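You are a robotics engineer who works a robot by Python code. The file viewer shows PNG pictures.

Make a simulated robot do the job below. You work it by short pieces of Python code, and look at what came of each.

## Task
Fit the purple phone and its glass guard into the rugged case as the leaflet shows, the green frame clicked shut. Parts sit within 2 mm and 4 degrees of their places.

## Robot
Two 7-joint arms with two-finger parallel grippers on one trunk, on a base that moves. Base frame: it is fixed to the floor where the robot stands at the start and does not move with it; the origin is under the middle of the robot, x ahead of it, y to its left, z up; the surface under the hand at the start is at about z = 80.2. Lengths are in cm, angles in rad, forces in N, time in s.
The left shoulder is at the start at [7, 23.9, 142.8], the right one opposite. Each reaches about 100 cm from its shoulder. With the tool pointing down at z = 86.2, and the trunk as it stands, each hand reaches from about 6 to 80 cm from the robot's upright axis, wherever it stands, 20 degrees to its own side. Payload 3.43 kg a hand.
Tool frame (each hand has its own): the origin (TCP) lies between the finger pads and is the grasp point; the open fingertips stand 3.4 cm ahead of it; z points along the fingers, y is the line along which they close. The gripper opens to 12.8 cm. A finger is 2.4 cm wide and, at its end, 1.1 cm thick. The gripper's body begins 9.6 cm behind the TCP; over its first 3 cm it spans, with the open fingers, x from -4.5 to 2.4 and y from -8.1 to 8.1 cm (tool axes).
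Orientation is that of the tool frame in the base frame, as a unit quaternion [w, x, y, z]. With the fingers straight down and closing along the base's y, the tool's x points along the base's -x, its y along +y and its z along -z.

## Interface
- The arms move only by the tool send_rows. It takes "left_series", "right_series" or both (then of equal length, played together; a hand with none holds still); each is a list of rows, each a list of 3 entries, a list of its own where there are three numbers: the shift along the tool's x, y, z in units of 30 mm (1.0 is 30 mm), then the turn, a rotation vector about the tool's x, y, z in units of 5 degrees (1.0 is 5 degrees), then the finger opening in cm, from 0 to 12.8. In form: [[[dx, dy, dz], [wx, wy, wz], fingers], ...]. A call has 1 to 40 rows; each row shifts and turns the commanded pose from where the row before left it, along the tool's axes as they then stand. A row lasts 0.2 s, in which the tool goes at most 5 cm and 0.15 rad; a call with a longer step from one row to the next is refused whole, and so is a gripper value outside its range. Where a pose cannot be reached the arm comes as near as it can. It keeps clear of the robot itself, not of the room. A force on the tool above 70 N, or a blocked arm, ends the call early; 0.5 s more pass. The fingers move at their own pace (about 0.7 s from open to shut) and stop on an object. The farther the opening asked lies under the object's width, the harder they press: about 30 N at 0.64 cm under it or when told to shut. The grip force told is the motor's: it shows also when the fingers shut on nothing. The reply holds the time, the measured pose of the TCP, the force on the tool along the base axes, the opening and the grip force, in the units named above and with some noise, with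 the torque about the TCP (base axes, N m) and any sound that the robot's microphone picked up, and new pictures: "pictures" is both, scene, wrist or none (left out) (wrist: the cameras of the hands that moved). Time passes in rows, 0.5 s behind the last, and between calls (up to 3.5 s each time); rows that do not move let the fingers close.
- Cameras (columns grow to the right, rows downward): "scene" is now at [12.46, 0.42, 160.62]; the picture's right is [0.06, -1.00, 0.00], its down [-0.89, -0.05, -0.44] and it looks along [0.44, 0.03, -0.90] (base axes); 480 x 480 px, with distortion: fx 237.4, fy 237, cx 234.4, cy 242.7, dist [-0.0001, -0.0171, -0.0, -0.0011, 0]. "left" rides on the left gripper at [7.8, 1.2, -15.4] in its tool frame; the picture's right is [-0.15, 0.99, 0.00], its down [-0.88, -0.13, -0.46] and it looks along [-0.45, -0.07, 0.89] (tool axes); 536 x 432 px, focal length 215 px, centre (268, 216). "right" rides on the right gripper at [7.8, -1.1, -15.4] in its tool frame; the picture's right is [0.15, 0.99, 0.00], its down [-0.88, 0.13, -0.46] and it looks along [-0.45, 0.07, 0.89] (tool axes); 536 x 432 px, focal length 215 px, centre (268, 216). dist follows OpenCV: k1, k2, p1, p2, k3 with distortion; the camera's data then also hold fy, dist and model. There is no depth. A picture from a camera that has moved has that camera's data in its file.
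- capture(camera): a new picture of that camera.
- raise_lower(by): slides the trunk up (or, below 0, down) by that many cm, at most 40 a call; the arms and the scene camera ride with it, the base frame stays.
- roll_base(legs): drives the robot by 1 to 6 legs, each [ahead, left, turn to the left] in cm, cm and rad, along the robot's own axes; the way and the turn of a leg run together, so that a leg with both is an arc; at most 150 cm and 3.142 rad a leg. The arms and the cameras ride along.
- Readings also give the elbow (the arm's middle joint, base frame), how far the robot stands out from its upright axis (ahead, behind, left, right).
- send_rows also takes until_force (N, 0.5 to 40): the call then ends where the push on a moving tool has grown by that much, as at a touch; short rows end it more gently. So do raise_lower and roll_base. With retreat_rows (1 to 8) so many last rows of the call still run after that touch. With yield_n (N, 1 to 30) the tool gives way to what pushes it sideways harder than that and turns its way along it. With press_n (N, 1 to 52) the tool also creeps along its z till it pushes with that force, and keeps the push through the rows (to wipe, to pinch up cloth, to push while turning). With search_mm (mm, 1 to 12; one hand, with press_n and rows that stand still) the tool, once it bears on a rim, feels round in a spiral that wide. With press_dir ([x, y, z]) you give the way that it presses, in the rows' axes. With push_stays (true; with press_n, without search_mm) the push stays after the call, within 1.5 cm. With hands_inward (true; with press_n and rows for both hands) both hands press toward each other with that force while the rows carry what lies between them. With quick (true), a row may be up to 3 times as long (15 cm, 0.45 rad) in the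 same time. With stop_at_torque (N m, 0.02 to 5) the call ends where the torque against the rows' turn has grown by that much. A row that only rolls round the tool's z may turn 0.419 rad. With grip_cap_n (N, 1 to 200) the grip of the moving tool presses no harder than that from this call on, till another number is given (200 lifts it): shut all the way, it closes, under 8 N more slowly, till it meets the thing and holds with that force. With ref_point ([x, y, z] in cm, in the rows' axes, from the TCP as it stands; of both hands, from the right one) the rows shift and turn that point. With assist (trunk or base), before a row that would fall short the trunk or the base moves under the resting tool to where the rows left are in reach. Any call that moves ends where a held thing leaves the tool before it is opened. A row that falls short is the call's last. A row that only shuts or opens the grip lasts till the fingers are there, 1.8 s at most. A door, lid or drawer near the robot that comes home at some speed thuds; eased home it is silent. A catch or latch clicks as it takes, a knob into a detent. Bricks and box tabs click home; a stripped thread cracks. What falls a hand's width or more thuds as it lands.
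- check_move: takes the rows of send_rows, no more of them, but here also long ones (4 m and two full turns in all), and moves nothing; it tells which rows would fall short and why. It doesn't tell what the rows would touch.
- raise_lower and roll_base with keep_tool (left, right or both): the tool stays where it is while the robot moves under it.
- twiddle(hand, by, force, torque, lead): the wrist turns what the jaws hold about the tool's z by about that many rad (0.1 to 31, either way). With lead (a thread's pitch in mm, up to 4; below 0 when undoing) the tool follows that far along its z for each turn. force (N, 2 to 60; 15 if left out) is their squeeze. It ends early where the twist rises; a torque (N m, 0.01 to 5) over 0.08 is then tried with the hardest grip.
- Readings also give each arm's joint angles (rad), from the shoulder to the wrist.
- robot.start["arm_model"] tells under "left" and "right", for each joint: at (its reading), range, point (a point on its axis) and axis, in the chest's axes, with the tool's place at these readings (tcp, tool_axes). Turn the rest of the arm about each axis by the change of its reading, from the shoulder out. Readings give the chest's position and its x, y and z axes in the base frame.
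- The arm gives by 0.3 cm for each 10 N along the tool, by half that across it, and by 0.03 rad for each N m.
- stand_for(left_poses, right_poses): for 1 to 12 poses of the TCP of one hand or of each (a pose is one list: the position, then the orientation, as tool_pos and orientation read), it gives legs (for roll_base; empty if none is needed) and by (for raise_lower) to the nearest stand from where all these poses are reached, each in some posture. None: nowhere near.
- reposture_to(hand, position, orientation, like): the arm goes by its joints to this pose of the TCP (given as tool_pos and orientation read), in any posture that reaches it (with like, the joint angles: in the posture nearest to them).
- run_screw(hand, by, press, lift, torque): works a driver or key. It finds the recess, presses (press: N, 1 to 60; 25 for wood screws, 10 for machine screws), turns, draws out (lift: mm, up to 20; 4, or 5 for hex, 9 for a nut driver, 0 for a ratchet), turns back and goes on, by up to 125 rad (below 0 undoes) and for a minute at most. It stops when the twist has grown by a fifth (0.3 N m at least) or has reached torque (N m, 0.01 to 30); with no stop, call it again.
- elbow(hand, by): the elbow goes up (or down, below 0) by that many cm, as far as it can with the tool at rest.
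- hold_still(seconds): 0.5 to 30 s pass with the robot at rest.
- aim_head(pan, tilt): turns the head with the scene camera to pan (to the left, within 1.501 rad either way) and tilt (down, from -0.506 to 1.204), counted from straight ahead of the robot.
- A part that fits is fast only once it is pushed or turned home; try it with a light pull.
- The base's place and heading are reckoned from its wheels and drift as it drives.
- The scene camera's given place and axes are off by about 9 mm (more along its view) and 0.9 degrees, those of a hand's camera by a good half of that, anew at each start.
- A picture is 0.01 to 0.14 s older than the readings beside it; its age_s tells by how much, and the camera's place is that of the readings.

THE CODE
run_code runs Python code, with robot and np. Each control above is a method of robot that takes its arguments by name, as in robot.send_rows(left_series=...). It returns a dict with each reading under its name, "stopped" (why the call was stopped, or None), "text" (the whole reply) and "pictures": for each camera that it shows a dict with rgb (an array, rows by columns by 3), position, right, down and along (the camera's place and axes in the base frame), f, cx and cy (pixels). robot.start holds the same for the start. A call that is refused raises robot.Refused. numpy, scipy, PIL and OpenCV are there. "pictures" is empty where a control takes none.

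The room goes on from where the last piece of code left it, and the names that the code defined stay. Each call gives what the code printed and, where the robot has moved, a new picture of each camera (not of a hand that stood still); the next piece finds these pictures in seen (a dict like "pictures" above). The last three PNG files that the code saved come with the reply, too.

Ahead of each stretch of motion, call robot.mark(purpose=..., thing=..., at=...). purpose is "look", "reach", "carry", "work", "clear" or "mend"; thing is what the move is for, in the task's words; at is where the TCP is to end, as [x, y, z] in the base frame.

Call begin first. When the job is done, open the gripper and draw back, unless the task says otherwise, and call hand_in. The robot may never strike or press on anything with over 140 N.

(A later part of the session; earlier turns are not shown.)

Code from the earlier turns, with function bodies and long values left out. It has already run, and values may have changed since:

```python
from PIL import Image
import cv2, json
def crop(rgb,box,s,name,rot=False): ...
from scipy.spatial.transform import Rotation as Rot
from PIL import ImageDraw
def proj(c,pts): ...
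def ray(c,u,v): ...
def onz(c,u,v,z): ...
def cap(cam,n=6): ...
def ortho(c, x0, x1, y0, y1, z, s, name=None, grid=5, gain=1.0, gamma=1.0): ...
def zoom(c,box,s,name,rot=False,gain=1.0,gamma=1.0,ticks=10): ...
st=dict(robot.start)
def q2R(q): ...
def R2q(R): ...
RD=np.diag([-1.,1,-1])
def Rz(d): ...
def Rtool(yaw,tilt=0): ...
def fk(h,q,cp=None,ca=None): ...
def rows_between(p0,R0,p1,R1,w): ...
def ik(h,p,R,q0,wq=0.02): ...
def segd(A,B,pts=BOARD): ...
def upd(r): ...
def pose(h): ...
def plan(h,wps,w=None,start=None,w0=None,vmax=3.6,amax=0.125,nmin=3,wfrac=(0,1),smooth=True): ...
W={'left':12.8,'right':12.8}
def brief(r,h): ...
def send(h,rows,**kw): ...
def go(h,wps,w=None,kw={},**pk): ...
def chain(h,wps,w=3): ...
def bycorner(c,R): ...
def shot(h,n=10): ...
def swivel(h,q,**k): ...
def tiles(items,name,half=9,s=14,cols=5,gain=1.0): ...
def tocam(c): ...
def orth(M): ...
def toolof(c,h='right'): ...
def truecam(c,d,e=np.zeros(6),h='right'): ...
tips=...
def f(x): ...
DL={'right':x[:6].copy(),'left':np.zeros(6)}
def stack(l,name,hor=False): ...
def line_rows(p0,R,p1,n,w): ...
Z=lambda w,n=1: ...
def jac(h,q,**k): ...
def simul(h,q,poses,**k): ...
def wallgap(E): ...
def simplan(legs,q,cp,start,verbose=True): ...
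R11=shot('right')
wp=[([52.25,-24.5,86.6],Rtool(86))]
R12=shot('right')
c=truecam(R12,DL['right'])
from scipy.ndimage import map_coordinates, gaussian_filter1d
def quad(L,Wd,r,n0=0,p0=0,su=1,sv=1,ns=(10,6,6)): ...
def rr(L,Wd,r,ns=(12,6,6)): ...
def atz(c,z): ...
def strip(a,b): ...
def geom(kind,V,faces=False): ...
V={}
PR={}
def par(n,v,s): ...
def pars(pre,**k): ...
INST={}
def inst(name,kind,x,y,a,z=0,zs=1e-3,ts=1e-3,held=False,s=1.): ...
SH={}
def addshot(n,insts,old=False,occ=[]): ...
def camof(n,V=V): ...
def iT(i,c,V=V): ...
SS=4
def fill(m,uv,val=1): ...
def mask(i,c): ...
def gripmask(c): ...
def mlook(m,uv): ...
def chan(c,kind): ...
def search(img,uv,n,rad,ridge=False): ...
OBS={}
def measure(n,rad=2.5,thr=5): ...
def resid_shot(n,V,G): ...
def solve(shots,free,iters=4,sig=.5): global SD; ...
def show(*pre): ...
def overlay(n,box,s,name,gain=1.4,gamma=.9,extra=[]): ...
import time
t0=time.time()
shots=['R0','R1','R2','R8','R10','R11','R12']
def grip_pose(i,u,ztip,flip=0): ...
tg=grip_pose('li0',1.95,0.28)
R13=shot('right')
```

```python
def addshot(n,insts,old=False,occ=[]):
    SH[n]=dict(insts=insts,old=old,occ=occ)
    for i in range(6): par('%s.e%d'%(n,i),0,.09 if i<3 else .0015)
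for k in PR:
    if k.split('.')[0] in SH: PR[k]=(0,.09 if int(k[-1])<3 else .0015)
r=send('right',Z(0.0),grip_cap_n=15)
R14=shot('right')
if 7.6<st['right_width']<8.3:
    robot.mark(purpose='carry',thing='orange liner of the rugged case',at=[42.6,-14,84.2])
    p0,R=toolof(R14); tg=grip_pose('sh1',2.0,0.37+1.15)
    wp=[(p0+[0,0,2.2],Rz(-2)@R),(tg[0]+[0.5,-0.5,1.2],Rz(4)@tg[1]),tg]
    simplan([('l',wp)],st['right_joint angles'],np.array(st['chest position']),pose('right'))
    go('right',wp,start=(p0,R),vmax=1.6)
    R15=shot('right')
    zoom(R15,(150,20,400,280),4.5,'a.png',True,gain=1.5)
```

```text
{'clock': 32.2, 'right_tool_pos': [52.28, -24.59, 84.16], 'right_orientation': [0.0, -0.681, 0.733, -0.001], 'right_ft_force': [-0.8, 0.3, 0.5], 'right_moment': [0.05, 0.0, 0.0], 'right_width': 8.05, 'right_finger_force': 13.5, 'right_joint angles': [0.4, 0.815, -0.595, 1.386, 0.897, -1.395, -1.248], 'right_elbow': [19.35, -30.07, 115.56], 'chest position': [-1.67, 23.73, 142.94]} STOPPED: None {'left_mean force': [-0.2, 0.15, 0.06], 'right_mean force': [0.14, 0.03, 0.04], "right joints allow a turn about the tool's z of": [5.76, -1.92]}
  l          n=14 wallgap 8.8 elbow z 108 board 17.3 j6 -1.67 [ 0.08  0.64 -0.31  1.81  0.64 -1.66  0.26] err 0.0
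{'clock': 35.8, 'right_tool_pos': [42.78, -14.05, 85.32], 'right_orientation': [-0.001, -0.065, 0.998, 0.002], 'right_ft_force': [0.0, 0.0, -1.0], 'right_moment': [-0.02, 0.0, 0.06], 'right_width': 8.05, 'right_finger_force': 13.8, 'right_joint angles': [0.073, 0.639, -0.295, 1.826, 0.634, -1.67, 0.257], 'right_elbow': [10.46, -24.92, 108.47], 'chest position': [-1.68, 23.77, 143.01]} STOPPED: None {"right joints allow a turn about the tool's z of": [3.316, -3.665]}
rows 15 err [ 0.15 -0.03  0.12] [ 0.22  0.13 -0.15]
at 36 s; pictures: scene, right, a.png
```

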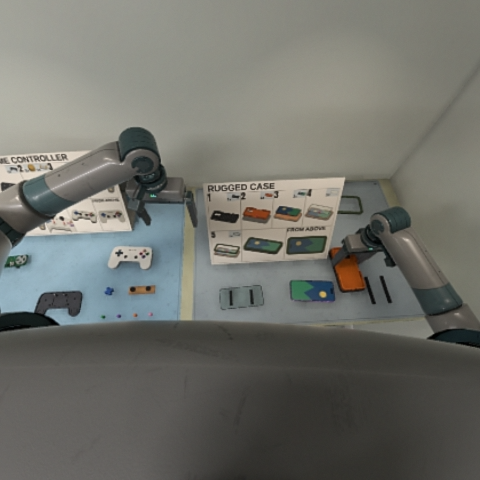

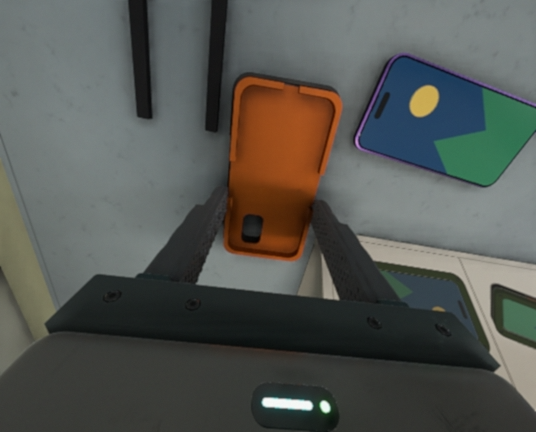

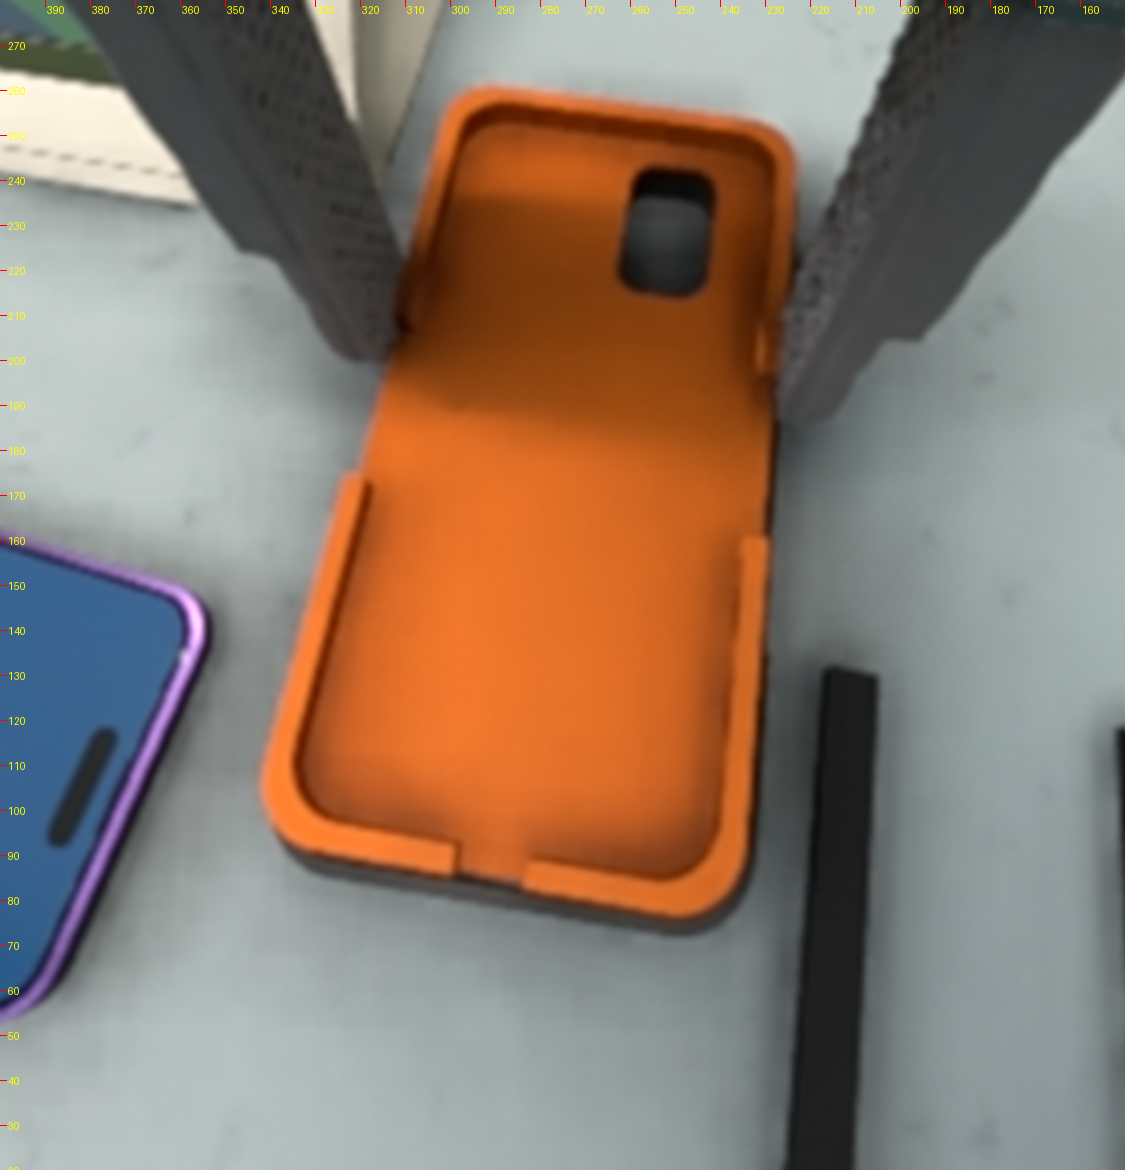

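```python
_geom=geom
def geom(kind,V,faces=False):
    o=_geom(kind,V,faces)
    if kind=='phone' and not faces and not PHSIL: o={k:o[k] for k in('scr','sun')}
    return o
PHSIL=False
_chan=chan
def chan(c,kind):
    a=c['rgb']
    if kind=='scr': return a[...,1]*1.5-a[...,0]
    return _chan(c,kind)
pars('phone',L=(14.5,.3),W=(7.1,.3),r=(1.0,.2),H=(.85,.2),z0=(.05,1e-4),e=(.03,1e-4),b=(.25,1e-4),su=(3.2,.3),sv=(-1.17,.3),sr=(1.15,.1),bias=(0,.2))
inst('ph0','phone',32.28,-1.28,-89.6)
for n in ['R8','R10','R11']: SH[n]['insts'].append('ph0')
inst('liH','liner',-2.0,0,0,z=-3.77,zs=.1,ts=.6,held=True,s=.3)
addshot('R14',['ra1','ra2','sh1','fr0','liH']); addshot('R15',['ra1','ra2','ph0','sh1','liH'])
shots=['R0','R1','R2','R8','R10','R11','R12','R13','R14','R15']
ALL=['cam','tz','tip','drift','shell','liner','frame','phone','rail']
for rad in[2.5,1.8]:
    for n in shots: measure(n,rad)
    print(solve(shots,ALL+list(INST),3))
show('cam','tz','tip','shell','liner','phone','sh1','li0','ph0','liH','R13','R14','R15')
def rel(n,held,tgt):
    c=camof(n); R,t=iT(held,c); R2_,t2=iT(tgt,c)
    print('rel pos',R2_.T@(t-t2),'rot',Rot.from_matrix(R2_.T@R).as_euler('xyz',degrees=True),'tcp',c['tp'])
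rel('R15','liH','sh1'); rel('R14','liH','li0')
overlay('R15',(120,20,536,280),3,'a.png')
```

```text
{'R0': (674, 0.21), 'R1': (452, 0.19), 'R2': (199, 0.19), 'R8': (355, 0.19), 'R10': (567, 0.22), 'R11': (567, 0.2), 'R12': (511, 0.16), 'R13': (487, 0.17), 'R14': (455, 0.2), 'R15': (374, 0.3)}
{'R0': (643, 0.21), 'R1': (440, 0.19), 'R2': (193, 0.18), 'R8': (353, 0.2), 'R10': (567, 0.22), 'R11': (568, 0.19), 'R12': (510, 0.16), 'R13': (482, 0.17), 'R14': (450, 0.19), 'R15': (363, 0.27)}
cam 0=0.265(0.039) 1=-0.260(0.031) 2=0.075(0.072) 3=-0.001(0.001) 4=0.007(0.001) 5=0.002(0.002) f=1.001(0.001)
tz tz=80.266(0.057)
tip x=1.168(0.018) y=0.096(0.021) z=3.400(0.029)
shell L=16.468(0.042) W=8.841(0.027) r=1.462(0.019) H=0.605(0.012) f=0.022(0.008) t=0.183(0.043) n=3.450(0.100) hu=5.176(0.014) hv=-1.403(0.009) hl=3.454(0.024) hw=2.043(0.023) hr=0.661(0.029) bias=-0.177(0.061)
liner L=15.651(0.038) W=8.069(0.022) r=1.139(0.016) H=0.943(0.010) f=0.015(0.008) t=0.400(0.100) n=1.720(0.100) port=0.650(0.050) hu=5.130(0.013) hv=-1.402(0.007) hl=3.505(0.019) hw=2.128(0.015) hr=0.646(0.021) bias=0.116(0.047)
phone L=14.452(0.040) W=7.134(0.019) r=1.018(0.027) H=0.906(0.020) z0=0.050 e=0.030(0.000) b=0.250 su=3.280(0.014) sv=-1.181(0.010) sr=1.133(0.006) bias=0.000(0.200)
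sh1 x=40.642(0.041) y=-14.257(0.040) a=7.493(0.117)
li0 x=51.985(0.047) y=-26.587(0.047) a=85.092(0.118)
ph0 x=32.286(0.057) y=-1.258(0.061) a=-90.043(0.126)
liH x=-2.000(0.028) y=0.016(0.019) a=-0.516(0.124) z=-3.785(0.056) rx=0.649(0.275) ry=0.245(0.192)
R13 e0=0.121(0.044) e1=0.028(0.042) e2=0.064(0.032) e3=-0.000(0.001) e4=-0.000(0.001) e5=-0.001(0.001)
R14 e0=-0.007(0.045) e1=-0.022(0.042) e2=0.001(0.032) e3=-0.000(0.001) e4=-0.000(0.001) e5=-0.001(0.001)
R15 e0=-0.096(0.038) e1=-0.058(0.038) e2=-0.014(0.034) e3=-0.001(0.001) e4=0.000(0.001) e5=0.002(0.001)
rel pos [0.131 0.016 1.306] rot [ 0.659  0.099 -0.471] tcp [ 42.745 -13.98   85.362]
rel pos [-0.009  0.019  0.045] rot [0.398 0.451 0.071] tcp [ 52.117 -24.586  84.089]
at 36 s; pictures: a.png
```

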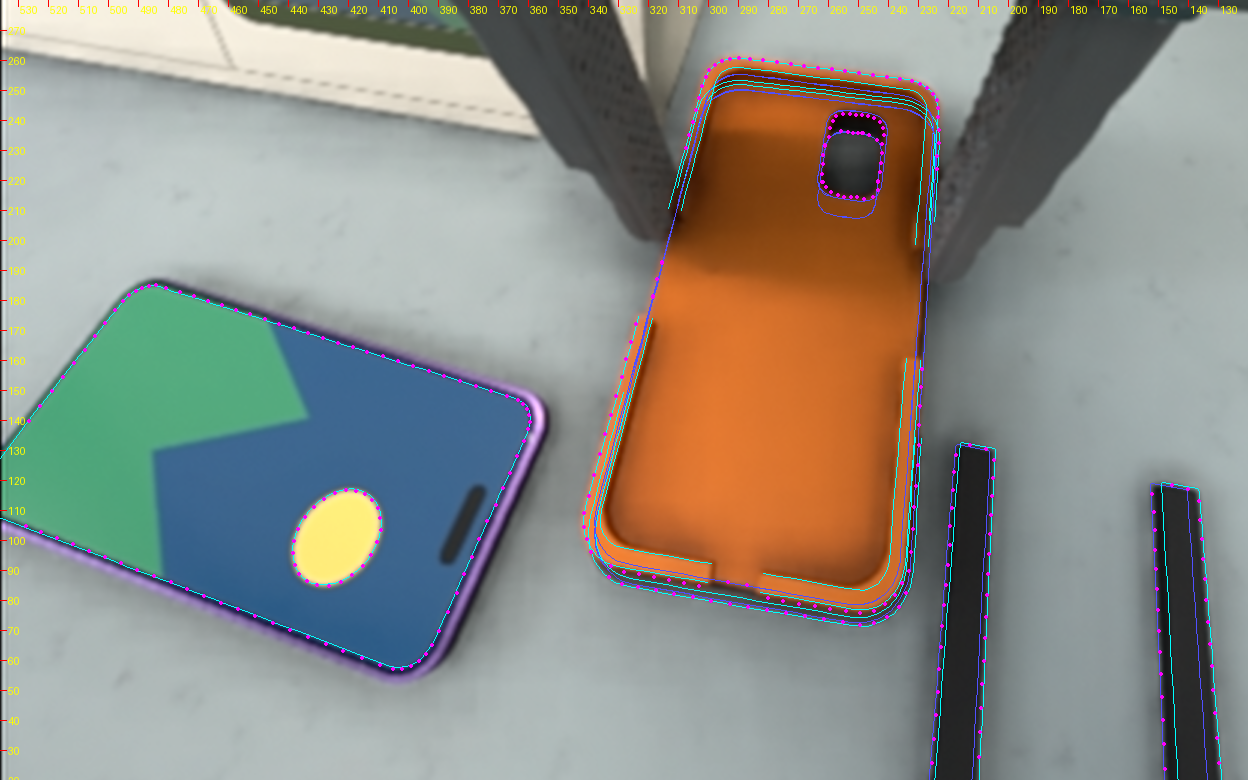

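```python
PR['ph0.rx']=(0,1.5); PR['ph0.ry']=(0,1.5)
print(solve(shots,ALL+list(INST),4)); show('cam','phone','ph0','liH'); rel('R15','liH','sh1')
def seat_rows(n,held,tgt,z1,z2,step=0.12,level=0.0,du=0,dv=0):
    c=camof(n); R,t=iT(held,c); Rt,tt=iT(tgt,c)
    e=Rot.from_matrix(Rt@R.T).as_rotvec(); e[:2]*=level; dR=Rot.from_rotvec(e).as_matrix()
    def at(z): return tt+Rt@[du,dv,z]+dR@(c['tp']-t)
    R1=dR@c['tR']; w=W['right']
    rows,ps=plan('right',[(at(z1),R1)],start=(c['tp'],c['tR']),vmax=0.8,nmin=3)
    if z2<z1: rows+=line_rows(at(z1),R1,at(z2),int(np.ceil((z1-z2)/step)),w)
    return rows
rows=seat_rows('R15','liH','sh1',0.8,0.05)
r=send('right',rows,until_force=3)
R16=shot('right'); addshot('R16',['ra1','ra2','ph0','sh1','liH']); 
for rad in(3,1.8): measure('R16',rad); print(solve(['R16'],[]))
show('R16'); rel('R16','liH','sh1')
overlay('R16',(120,20,536,280),3,'a.png'); zoom(R16,(190,50,380,280),5,'b.png',True,gain=1.6)
```

```text
{'R0': (643, 0.2), 'R1': (440, 0.18), 'R2': (193, 0.17), 'R8': (353, 0.15), 'R10': (567, 0.17), 'R11': (568, 0.17), 'R12': (510, 0.15), 'R13': (482, 0.16), 'R14': (450, 0.18), 'R15': (363, 0.21)}
cam 0=0.253(0.039) 1=-0.261(0.031) 2=0.069(0.073) 3=-0.000(0.001) 4=0.008(0.001) 5=0.001(0.002) f=1.001(0.001)
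phone L=14.746(0.046) W=7.144(0.018) r=1.041(0.022) H=0.838(0.020) z0=0.050 e=0.030(0.000) b=0.250 su=3.405(0.016) sv=-1.182(0.008) sr=1.140(0.006) bias=0.000(0.200)
ph0 x=32.276(0.056) y=-1.200(0.061) a=-90.120(0.116) rx=-0.397(0.117) ry=-1.377(0.101)
liH x=-1.997(0.028) y=0.015(0.019) a=-0.483(0.121) z=-3.793(0.056) rx=0.592(0.273) ry=0.179(0.185)
rel pos [0.133 0.016 1.281] rot [ 0.57   0.044 -0.553] tcp [ 42.738 -13.988  85.355]
{'clock': 37.6, 'right_tool_pos': [42.7, -14.02, 84.75], 'right_orientation': [0.0, -0.069, 0.998, 0.001], 'right_ft_force': [0.4, 1.2, 1.5], 'right_moment': [0.01, -0.06, 0.07], 'right_width': 8.05, 'right_finger_force': 13.1, 'right_joint angles': [0.066, 0.639, -0.298, 1.815, 0.632, -1.653, 0.244], 'right_elbow': [10.33, -24.96, 108.4], 'chest position': [-1.67, 23.78, 143.01]} STOPPED: stopped in row 7 (right hand): the force on the tool changed by as much as was asked; the commanded pose now lies on the row's line, as far along as the tool got {"right joints allow a turn about the tool's z of": [3.491, -3.665], 'stopped in row 7 (right hand)': "the force on the tool changed by as much as was asked; the commanded pose now lies on the row's line, as far along as the tool got"}
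{'R16': (358, 0.36)}
{'R16': (339, 0.31)}
R16 e0=0.023(0.008) e1=0.065(0.009) e2=-0.032(0.014) e3=-0.002(0.001) e4=0.000(0.001) e5=0.000(0.001)
rel pos [-0.008 -0.031  0.64 ] rot [ 0.628  0.121 -0.184] tcp [ 42.609 -14.043  84.712]
at 38 s; pictures: scene, right, a.png, b.png
```

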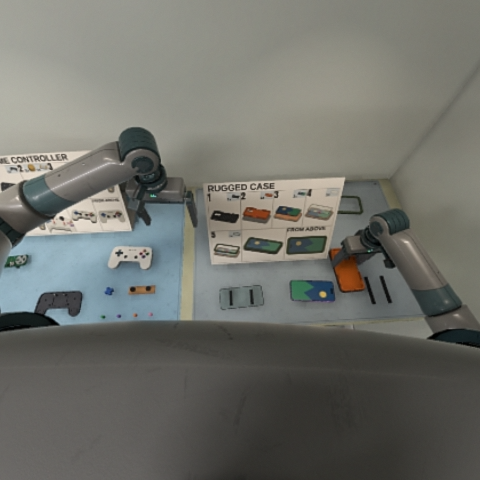

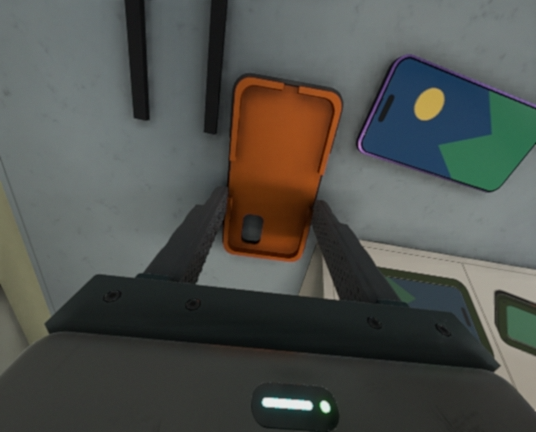

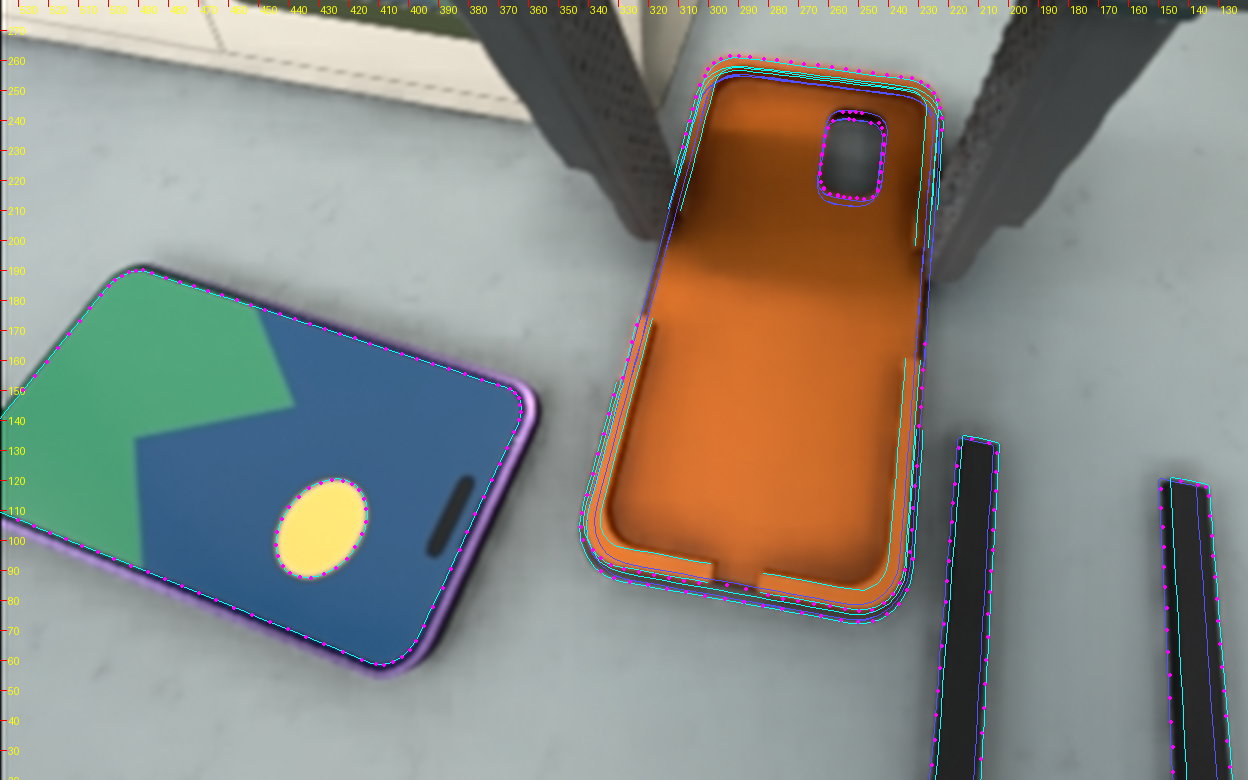

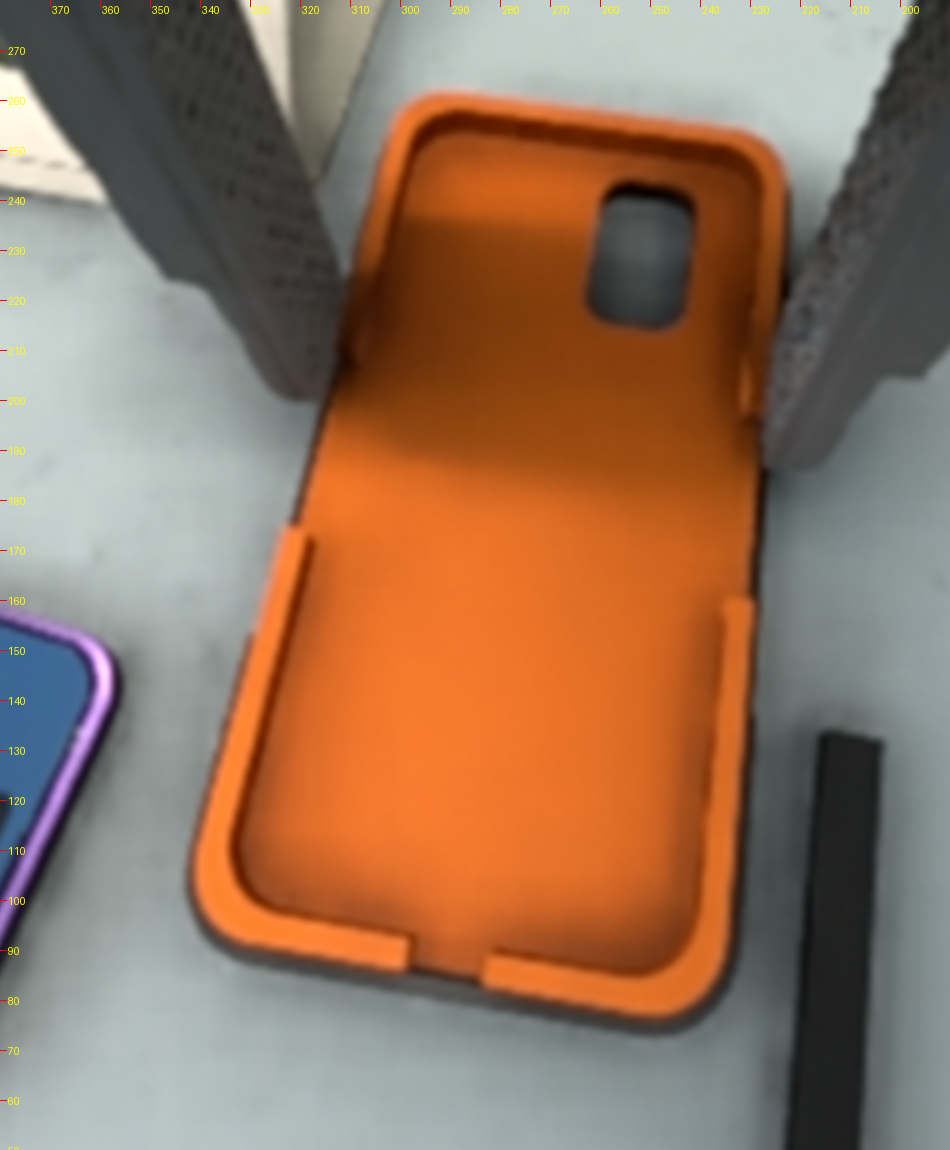

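```python
r=upd(robot.hold_still(seconds=1.0)); brief(r,'right')
inst('liH2','liner',V['liH.x'],V['liH.y'],V['liH.a'],z=V['liH.z'],zs=.1,ts=1.5,held=True,s=.1); par('liH2.rx',V['liH.rx'],.2)
R17=shot('right',20); addshot('R17',['ra1','ra2','ph0','sh1','liH2'])
for rad in(3,1.8): measure('R17',rad); print(solve(['R17'],['liH2']))
show('liH2','R17'); rel('R17','liH2','sh1')
def portho(n,i,z,name=None,s=50,gain=1.5,gamma=.9,U=9.5,Vv=5.6,lines=[]):
    c=camof(n); R,t=iT(i,c)
    us=U-(np.arange(int(2*U*s))+.5)/s; vs=Vv-(np.arange(int(2*Vv*s))+.5)/s
    A,B=np.meshgrid(us,vs,indexing='ij'); uv=proj(c,np.stack([A,B,np.full_like(A,z)],-1)@R.T+t).astype(np.float32)
    im=cv2.remap(c['rgb'].astype(np.float32),uv[...,0],uv[...,1],cv2.INTER_LANCZOS4)
    I=Image.fromarray(np.clip(255*(np.clip(im*gain,0,255)/255)**gamma,0,255).astype(np.uint8)); D=ImageDraw.Draw(I)
    for L,Wd,r,col in lines:
        for a,b in rr(L,Wd,r,(24,8,12)): D.point([((Vv-b)*s,(U-a)*s),((Vv-b)*s+1,(U-a)*s)],fill=col)
    if name: I.save(name)
    return I
def prof(n,i,z,axis,rng,other,ch=None):
    c=camof(n); R,t=iT(i,c); a=np.arange(rng[0],rng[1],0.05); o=np.linspace(other[0],other[1],30)
    A,O=np.meshgrid(a,o,indexing='ij'); P_=np.stack([A,O,np.full_like(A,z)] if axis=='u' else [O,A,np.full_like(A,z)],-1)
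    uv=proj(c,P_@R.T+t)
    return a,np.stack([map_coordinates(c['rgb'][...,k],[uv[...,1],uv[...,0]],order=3).mean(1) for k in range(3)],-1)
def plots(items,name):
    Wp,Hp=420,300; M=Image.new('RGB',(Wp*3,Hp*((len(items)+2)//3)),'white'); D=ImageDraw.Draw(M)
    for j,(lab,(a,p)) in enumerate(items):
        x0,y0=(j%3)*Wp,(j//3)*Hp; X=lambda t:x0+15+(t-a[0])/(a[-1]-a[0])*(Wp-30); mx=p.max()*1.05
        for t in np.arange(np.ceil(a[0]*10)/10,a[-1],.1):
            D.line([X(t),y0+15,X(t),y0+Hp-20],fill=(225,225,225))
            if round(t*10)%2==0: D.text((X(t)-10,y0+Hp-18),'%.1f'%t,fill='black')
        for k,col in enumerate(['red','green','blue']): D.line([(X(t),y0+Hp-20-v/mx*(Hp-40)) for t,v in zip(a,p[:,k])],fill=col)
        D.text((x0+15,y0+2),lab+' max %.0f'%mx,fill='black')
    M.save(name)
plots([('R11 near',prof('R11','sh1',.6,'u',(-8.9,-7.2),(-2,2))),('R11 far',prof('R11','sh1',.6,'u',(7.2,8.9),(-2,2))),('R11 left',prof('R11','sh1',.6,'v',(3.4,5.1),(-6.5,-4))),
('R11 right',prof('R11','sh1',.6,'v',(-5.1,-3.4),(-6.5,-4))),('R10 near',prof('R10','sh1',.6,'u',(-9.2,-7.2),(-2,2))),('R10 right',prof('R10','sh1',.6,'v',(-5.1,-3.4),(-6.5,-4))),
('R17 near',prof('R17','sh1',.6,'u',(-8.9,-7.),(1,2.6))),('R17 port',prof('R17','sh1',.6,'u',(-8.9,-7.),(-.3,.3))),('R17 far',prof('R17','sh1',1.6,'u',(6.8,8.5),(-2,2))),
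('R17 left',prof('R17','sh1',.6,'v',(3.4,5.1),(-1,0.3))),('R17 right',prof('R17','sh1',.6,'v',(-5.1,-3.4),(-1,0.3)))],'a.png')
```

```text
{'clock': 38.6, 'right_tool_pos': [42.69, -14.05, 84.75], 'right_orientation': [0.0, -0.069, 0.998, 0.001], 'right_ft_force': [-0.1, 1.0, -0.4], 'right_moment': [-0.01, -0.04, 0.01], 'right_width': 8.05, 'right_finger_force': 13.6, 'right_joint angles': [0.068, 0.639, -0.298, 1.813, 0.632, -1.653, 0.244], 'right_elbow': [10.33, -24.96, 108.4], 'chest position': [-1.67, 23.78, 143.01]} STOPPED: None {'left_mean force': [0.01, -0.2, 0.1], 'right_mean force': [-0.04, 0.66, 0.02]}
{'R17': (358, 0.2)}
{'R17': (354, 0.19)}
liH2 x=-2.000(0.007) y=-0.007(0.007) a=-0.291(0.076) z=-3.569(0.020) rx=0.671(0.182) ry=1.163(0.211)
R17 e0=0.018(0.008) e1=0.064(0.009) e2=-0.026(0.012) e3=-0.002(0.001) e4=0.000(0.001) e5=0.001(0.001)
rel pos [-0.025 -0.082  0.86 ] rot [ 0.688  1.203 -0.053] tcp [ 42.606 -14.073  84.705]
at 39 s; pictures: scene, a.png
```

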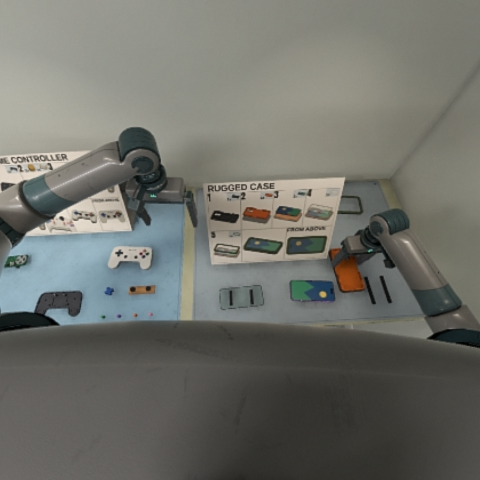

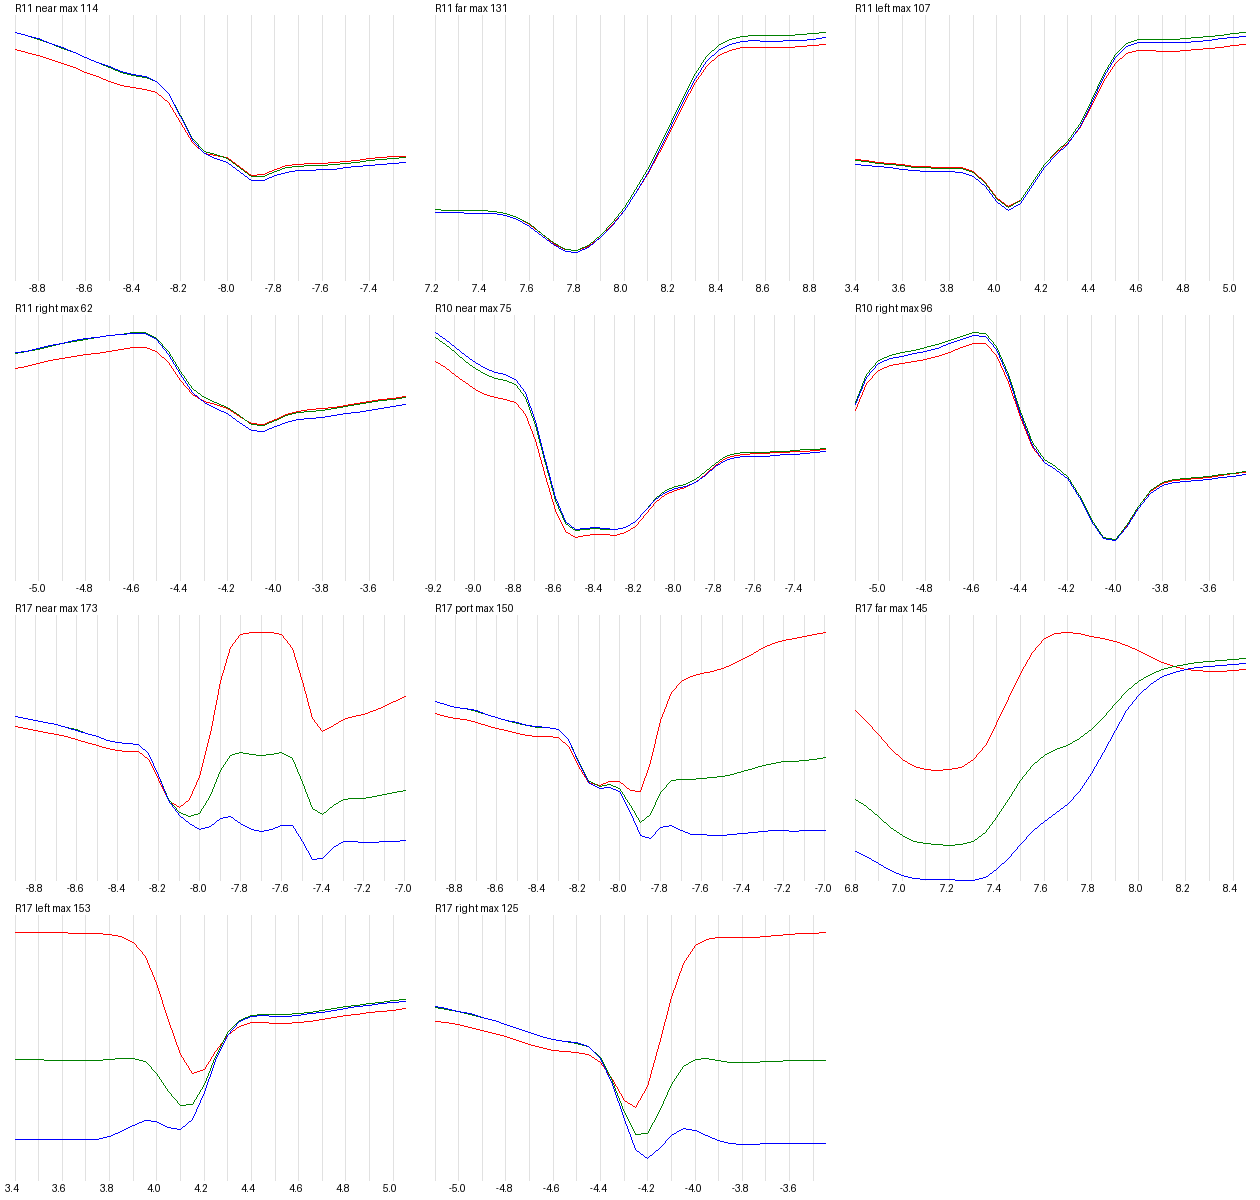

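```python
stack([zoom(c,(215,65,350,270),4.2,None,True,gain=1.6)[0] for c in (R15,R16,R17)],'a.png',True)
overlay('R17',(200,60,360,275),5.5,'b.png')
for n in['R14','R15','R16','R17']:
    inst('t'+n,'liner',V['liH.x'],V['liH.y'],V['liH.a'],z=V['liH.z'],zs=.1,ts=1.5,held=True,s=.1); par('t'+n+'.rx',V['liH.rx'],.2)
    old=list(SH[n]['insts']); SH[n]['insts'][-1]='t'+n
    for rad in(3,1.8): measure(n,rad); s_=solve([n],['t'+n])
    print(s_); show('t'+n); rel(n,'t'+n,'sh1' if n!='R14' else 'li0'); SH[n]['insts']=old; measure(n,1.8)
```

```text
{'R14': (448, 0.16)}
tR14 x=-1.995(0.007) y=0.022(0.005) a=-0.528(0.061) z=-3.815(0.017) rx=0.601(0.178) ry=-0.079(0.197)
rel pos [-0.004  0.031  0.011] rot [ 0.366  0.118 -0.021] tcp [ 52.117 -24.578  84.096]
{'R15': (370, 0.23)}
tR15 x=-2.044(0.009) y=-0.036(0.007) a=-0.227(0.080) z=-3.638(0.021) rx=0.680(0.183) ry=1.137(0.215)
rel pos [ 0.086 -0.034  1.436] rot [ 0.655  1.002 -0.294] tcp [ 42.739 -13.987  85.356]
{'R16': (355, 0.2)}
tR16 x=-2.010(0.007) y=-0.010(0.007) a=-0.306(0.079) z=-3.577(0.021) rx=0.694(0.182) ry=1.022(0.218)
rel pos [-0.022 -0.056  0.853] rot [ 0.729  0.973 -0.008] tcp [ 42.609 -14.043  84.71 ]
{'R17': (354, 0.19)}
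tR17 x=-2.000(0.007) y=-0.007(0.007) a=-0.291(0.076) z=-3.569(0.020) rx=0.671(0.182) ry=1.163(0.211)
rel pos [-0.025 -0.082  0.86 ] rot [ 0.688  1.203 -0.053] tcp [ 42.606 -14.073  84.705]
at 39 s; pictures: a.png, b.png
```

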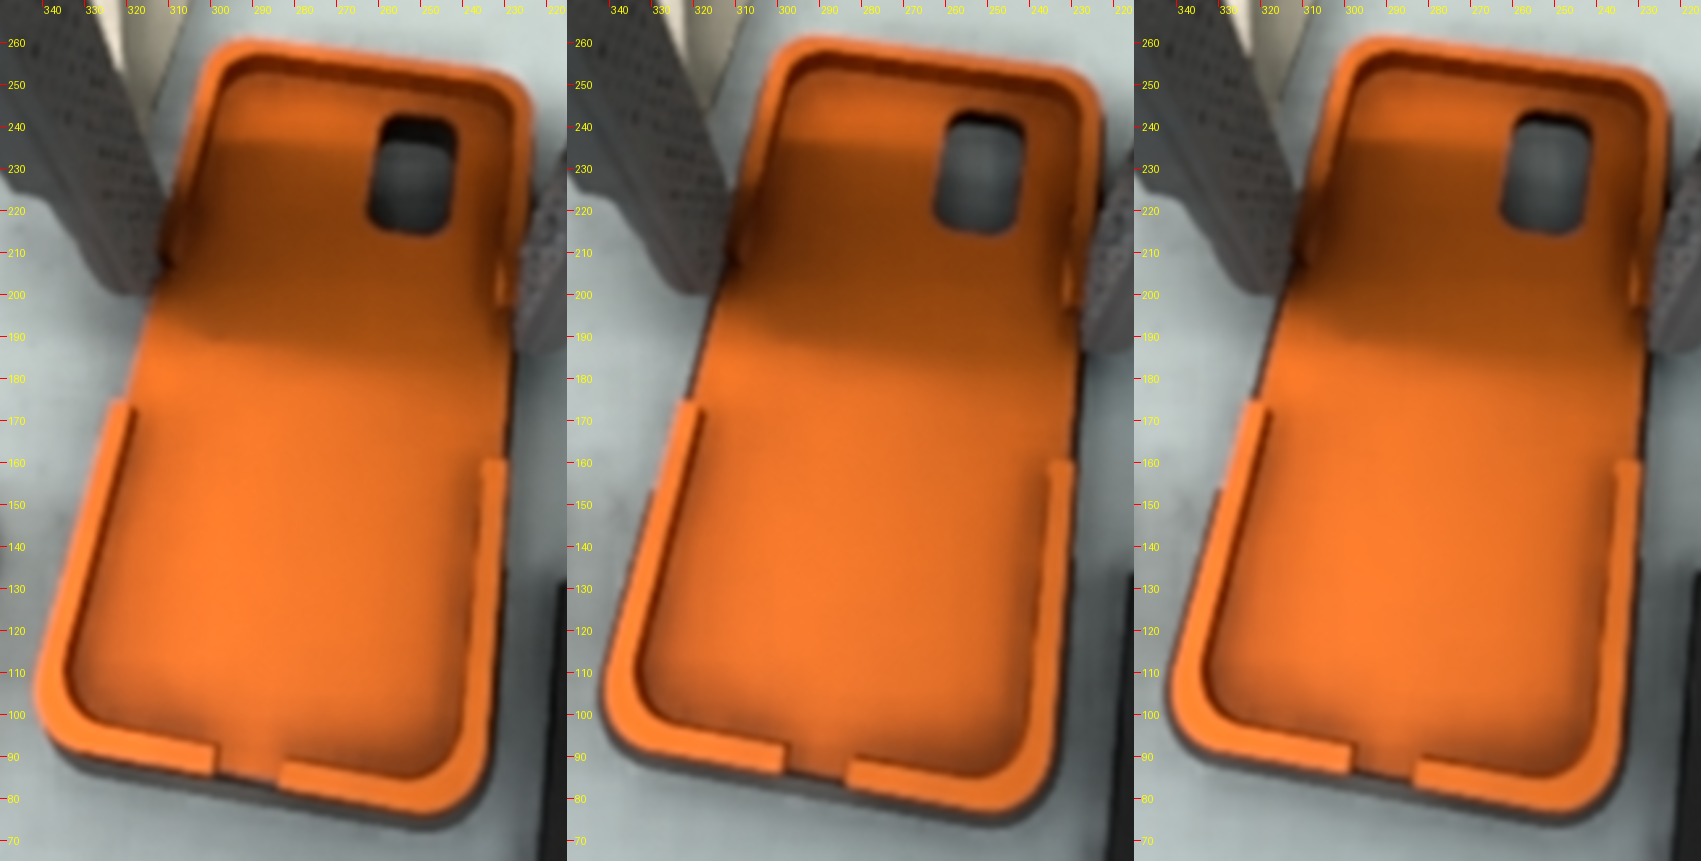

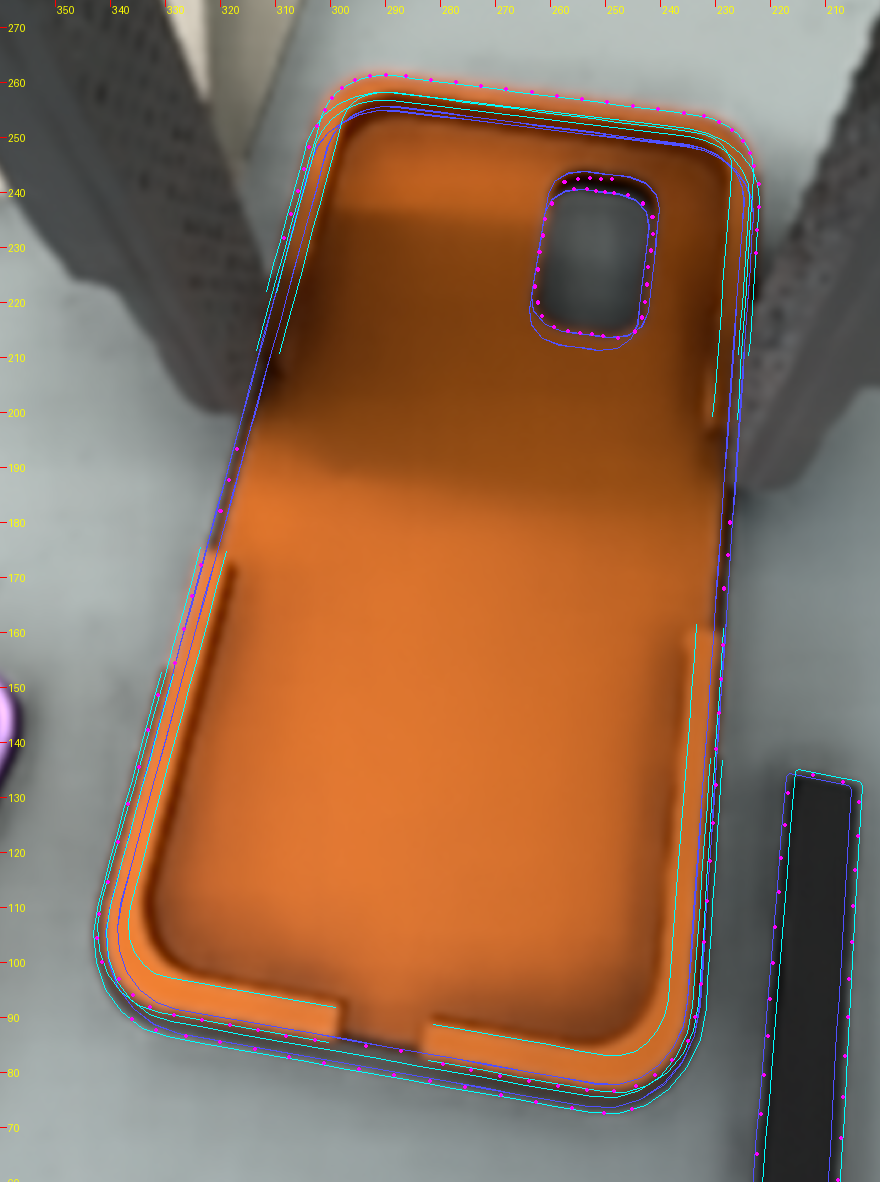

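```python
def lin(c):
    if 'lin' not in c: c['lin']=(c['rgb']/128)**2.2*100
    return c['lin']
def chan(c,kind):
    a=lin(c)
    if kind=='liner': return a[...,0]-1.0*a[...,2]-0.4*a[...,1]
    if kind=='frame': return -a[...,2]
    if kind=='sun': return a[...,0]
    if kind=='scr': return a[...,1]*1.5-a[...,0]
    return -a.mean(-1)
_measure=measure
def measure(n,rad=2.5,thr=2.5): lin(globals()[n]); return _measure(n,rad,thr)
par('shell.t',.29,1e-4); par('liner.t',.38,1e-4)
for k in list(INST):
    if k[0]=='t': del INST[k]
inst('liH','liner',-2.0,0,-.4,z=-3.8,zs=.05,ts=.4,held=True,s=.2)
inst('liH2','liner',-1.97,0,-.4,z=-3.8,zs=.05,ts=.4,held=True,s=.2)
SH['R16']['insts'][-1]='liH2'
shots=['R0','R1','R2','R8','R10','R11','R12','R13','R14','R15','R16','R17']
for rad in[2.2,1.6]:
    for n in shots: measure(n,rad)
    print(solve(shots,ALL+list(INST),3))
show('cam','tz','tip','shell','liner','frame','rail','phone','sh1','li0','ph0','liH','liH2')
rel('R14','liH','li0'); rel('R15','liH','sh1'); rel('R16','liH2','sh1'); rel('R17','liH2','sh1')
```

```text
{'R0': (642, 0.2), 'R1': (424, 0.2), 'R2': (161, 0.16), 'R8': (352, 0.21), 'R10': (560, 0.22), 'R11': (558, 0.18), 'R12': (498, 0.16), 'R13': (472, 0.18), 'R14': (443, 0.2), 'R15': (372, 0.14), 'R16': (367, 0.14), 'R17': (369, 0.15)}
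{'R0': (654, 0.18), 'R1': (417, 0.22), 'R2': (166, 0.18), 'R8': (351, 0.18), 'R10': (558, 0.21), 'R11': (559, 0.18), 'R12': (495, 0.16), 'R13': (471, 0.18), 'R14': (441, 0.19), 'R15': (379, 0.14), 'R16': (386, 0.14), 'R17': (380, 0.14)}
cam 0=0.227(0.036) 1=-0.228(0.029) 2=0.037(0.057) 3=0.001(0.001) 4=0.009(0.001) 5=0.001(0.002) f=1.002(0.001)
tz tz=80.277(0.041)
tip x=1.164(0.017) y=0.102(0.020) z=3.397(0.029)
shell L=16.389(0.041) W=8.786(0.026) r=1.405(0.017) H=0.628(0.012) f=0.020(0.008) t=0.290 n=3.450(0.100) hu=5.164(0.014) hv=-1.388(0.009) hl=3.478(0.023) hw=2.087(0.022) hr=0.647(0.028) bias=0.284(0.058)
liner L=15.540(0.037) W=7.967(0.022) r=1.052(0.014) H=0.953(0.010) f=0.025(0.008) t=0.380 n=1.720(0.100) port=0.650(0.050) hu=5.143(0.013) hv=-1.395(0.006) hl=3.604(0.018) hw=2.228(0.014) hr=0.691(0.018) bias=0.764(0.049)
frame L=16.420(0.046) W=8.802(0.032) r=1.406(0.028) H=0.599(0.021) b=1.071(0.020) t=0.185(0.024) ri=0.866(0.038) bias=0.260(0.076)
rail L=9.573(0.030) W=0.996(0.016) r=0.050 H=0.676(0.012) bias=-0.043(0.093)
phone L=14.687(0.044) W=7.092(0.017) r=1.013(0.019) H=0.869(0.019) z0=0.050 e=0.030(0.000) b=0.250 su=3.404(0.014) sv=-1.194(0.006) sr=1.094(0.005) bias=0.000(0.200)
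sh1 x=40.623(0.036) y=-14.274(0.035) a=7.504(0.111)
li0 x=51.943(0.043) y=-26.587(0.044) a=85.022(0.113)
ph0 x=32.275(0.051) y=-1.226(0.056) a=-90.142(0.109) rx=-0.565(0.104) ry=-1.428(0.090)
liH x=-1.997(0.023) y=0.037(0.018) a=-0.634(0.112) z=-3.785(0.032) rx=0.054(0.236) ry=0.088(0.155)
liH2 x=-1.981(0.023) y=0.033(0.018) a=-0.580(0.113) z=-3.829(0.032) rx=-0.006(0.235) ry=-1.322(0.160)
rel pos [-0.003  0.012  0.062] rot [-0.143  0.265 -0.002] tcp [ 52.108 -24.588  84.118]
rel pos [0.142 0.029 1.276] rot [ 0.079 -0.048 -0.634] tcp [ 42.735 -14.006  85.342]
rel pos [ 0.018 -0.02   0.593] rot [ 0.077 -1.405 -0.204] tcp [ 42.606 -14.06   84.702]
rel pos [ 0.003 -0.05   0.591] rot [ 0.056 -1.308 -0.271] tcp [ 42.601 -14.091  84.696]
at 39 s; pictures: none, as the robot has not moved
```

```python
def urow(du,dv,dz,yaw=0,w=None):
    # hand-heading frame: u=-tool x, v=tool y, z up
    return [[-du/3,dv/3,-dz/3],[0,0,-yaw/5],W['right'] if w is None else w]
rows=[urow(-0.1,0.085,0.02,0.3),urow(0,0,-0.02)]+[urow(0,0,-0.1) for i in range(6)]
r=send('right',rows,until_force=4)
def look(n,insts,free=[],N=10):
    globals()[n]=shot('right',N); addshot(n,insts)
    for rad in(3.5,2.2,1.6): measure(n,rad); s_=solve([n],free)
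    print(s_); show(n,*free)
inst('liH3','liner',V['liH2.x'],V['liH2.y'],V['liH2.a'],z=-3.8,zs=.06,ts=1.,held=True,s=.1); par('liH3.rx',0,.2)
inst('sh2','shell',V['sh1.x'],V['sh1.y'],V['sh1.a'],s=.1)
look('R18',['ra1','ra2','ph0','sh2','liH3'],['liH3','sh2']); rel('R18','liH3','sh2')
zoom(R18,(190,50,380,280),5,'b.png',True,gain=1.6)
```

```text
{'clock': 40.9, 'right_tool_pos': [42.54, -14.13, 84.31], 'right_orientation': [-0.001, -0.072, 0.997, 0.001], 'right_ft_force': [-0.2, -0.2, -0.1], 'right_moment': [-0.04, -0.01, -0.02], 'right_width': 8.05, 'right_finger_force': 14.6, 'right_joint angles': [0.066, 0.637, -0.304, 1.81, 0.628, -1.648, 0.239], 'right_elbow': [10.27, -24.75, 108.12], 'chest position': [-1.66, 23.77, 143.01]} STOPPED: stopped in row 8 (right hand): the force on the tool changed by as much as was asked; the commanded pose now lies on the row's line, as far along as the tool got {"right joints allow a turn about the tool's z of": [3.316, -3.665], 'stopped in row 8 (right hand)': "the force on the tool changed by as much as was asked; the commanded pose now lies on the row's line, as far along as the tool got"}
{'R18': (380, 0.16)}
R18 e0=-0.039(0.009) e1=-0.008(0.010) e2=0.111(0.015) e3=-0.001(0.001) e4=0.001(0.001) e5=0.001(0.001)
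liH3 x=-1.998(0.007) y=0.035(0.005) a=-0.526(0.063) z=-3.785(0.017) rx=-0.046(0.179) ry=-0.173(0.203)
sh2 x=40.618(0.011) y=-14.246(0.012) a=7.644(0.128)
rel pos [-0.054  0.002  0.341] rot [-0.034 -0.106  0.133] tcp [ 42.55  -13.997  84.401]
at 41 s; pictures: scene, b.png
```

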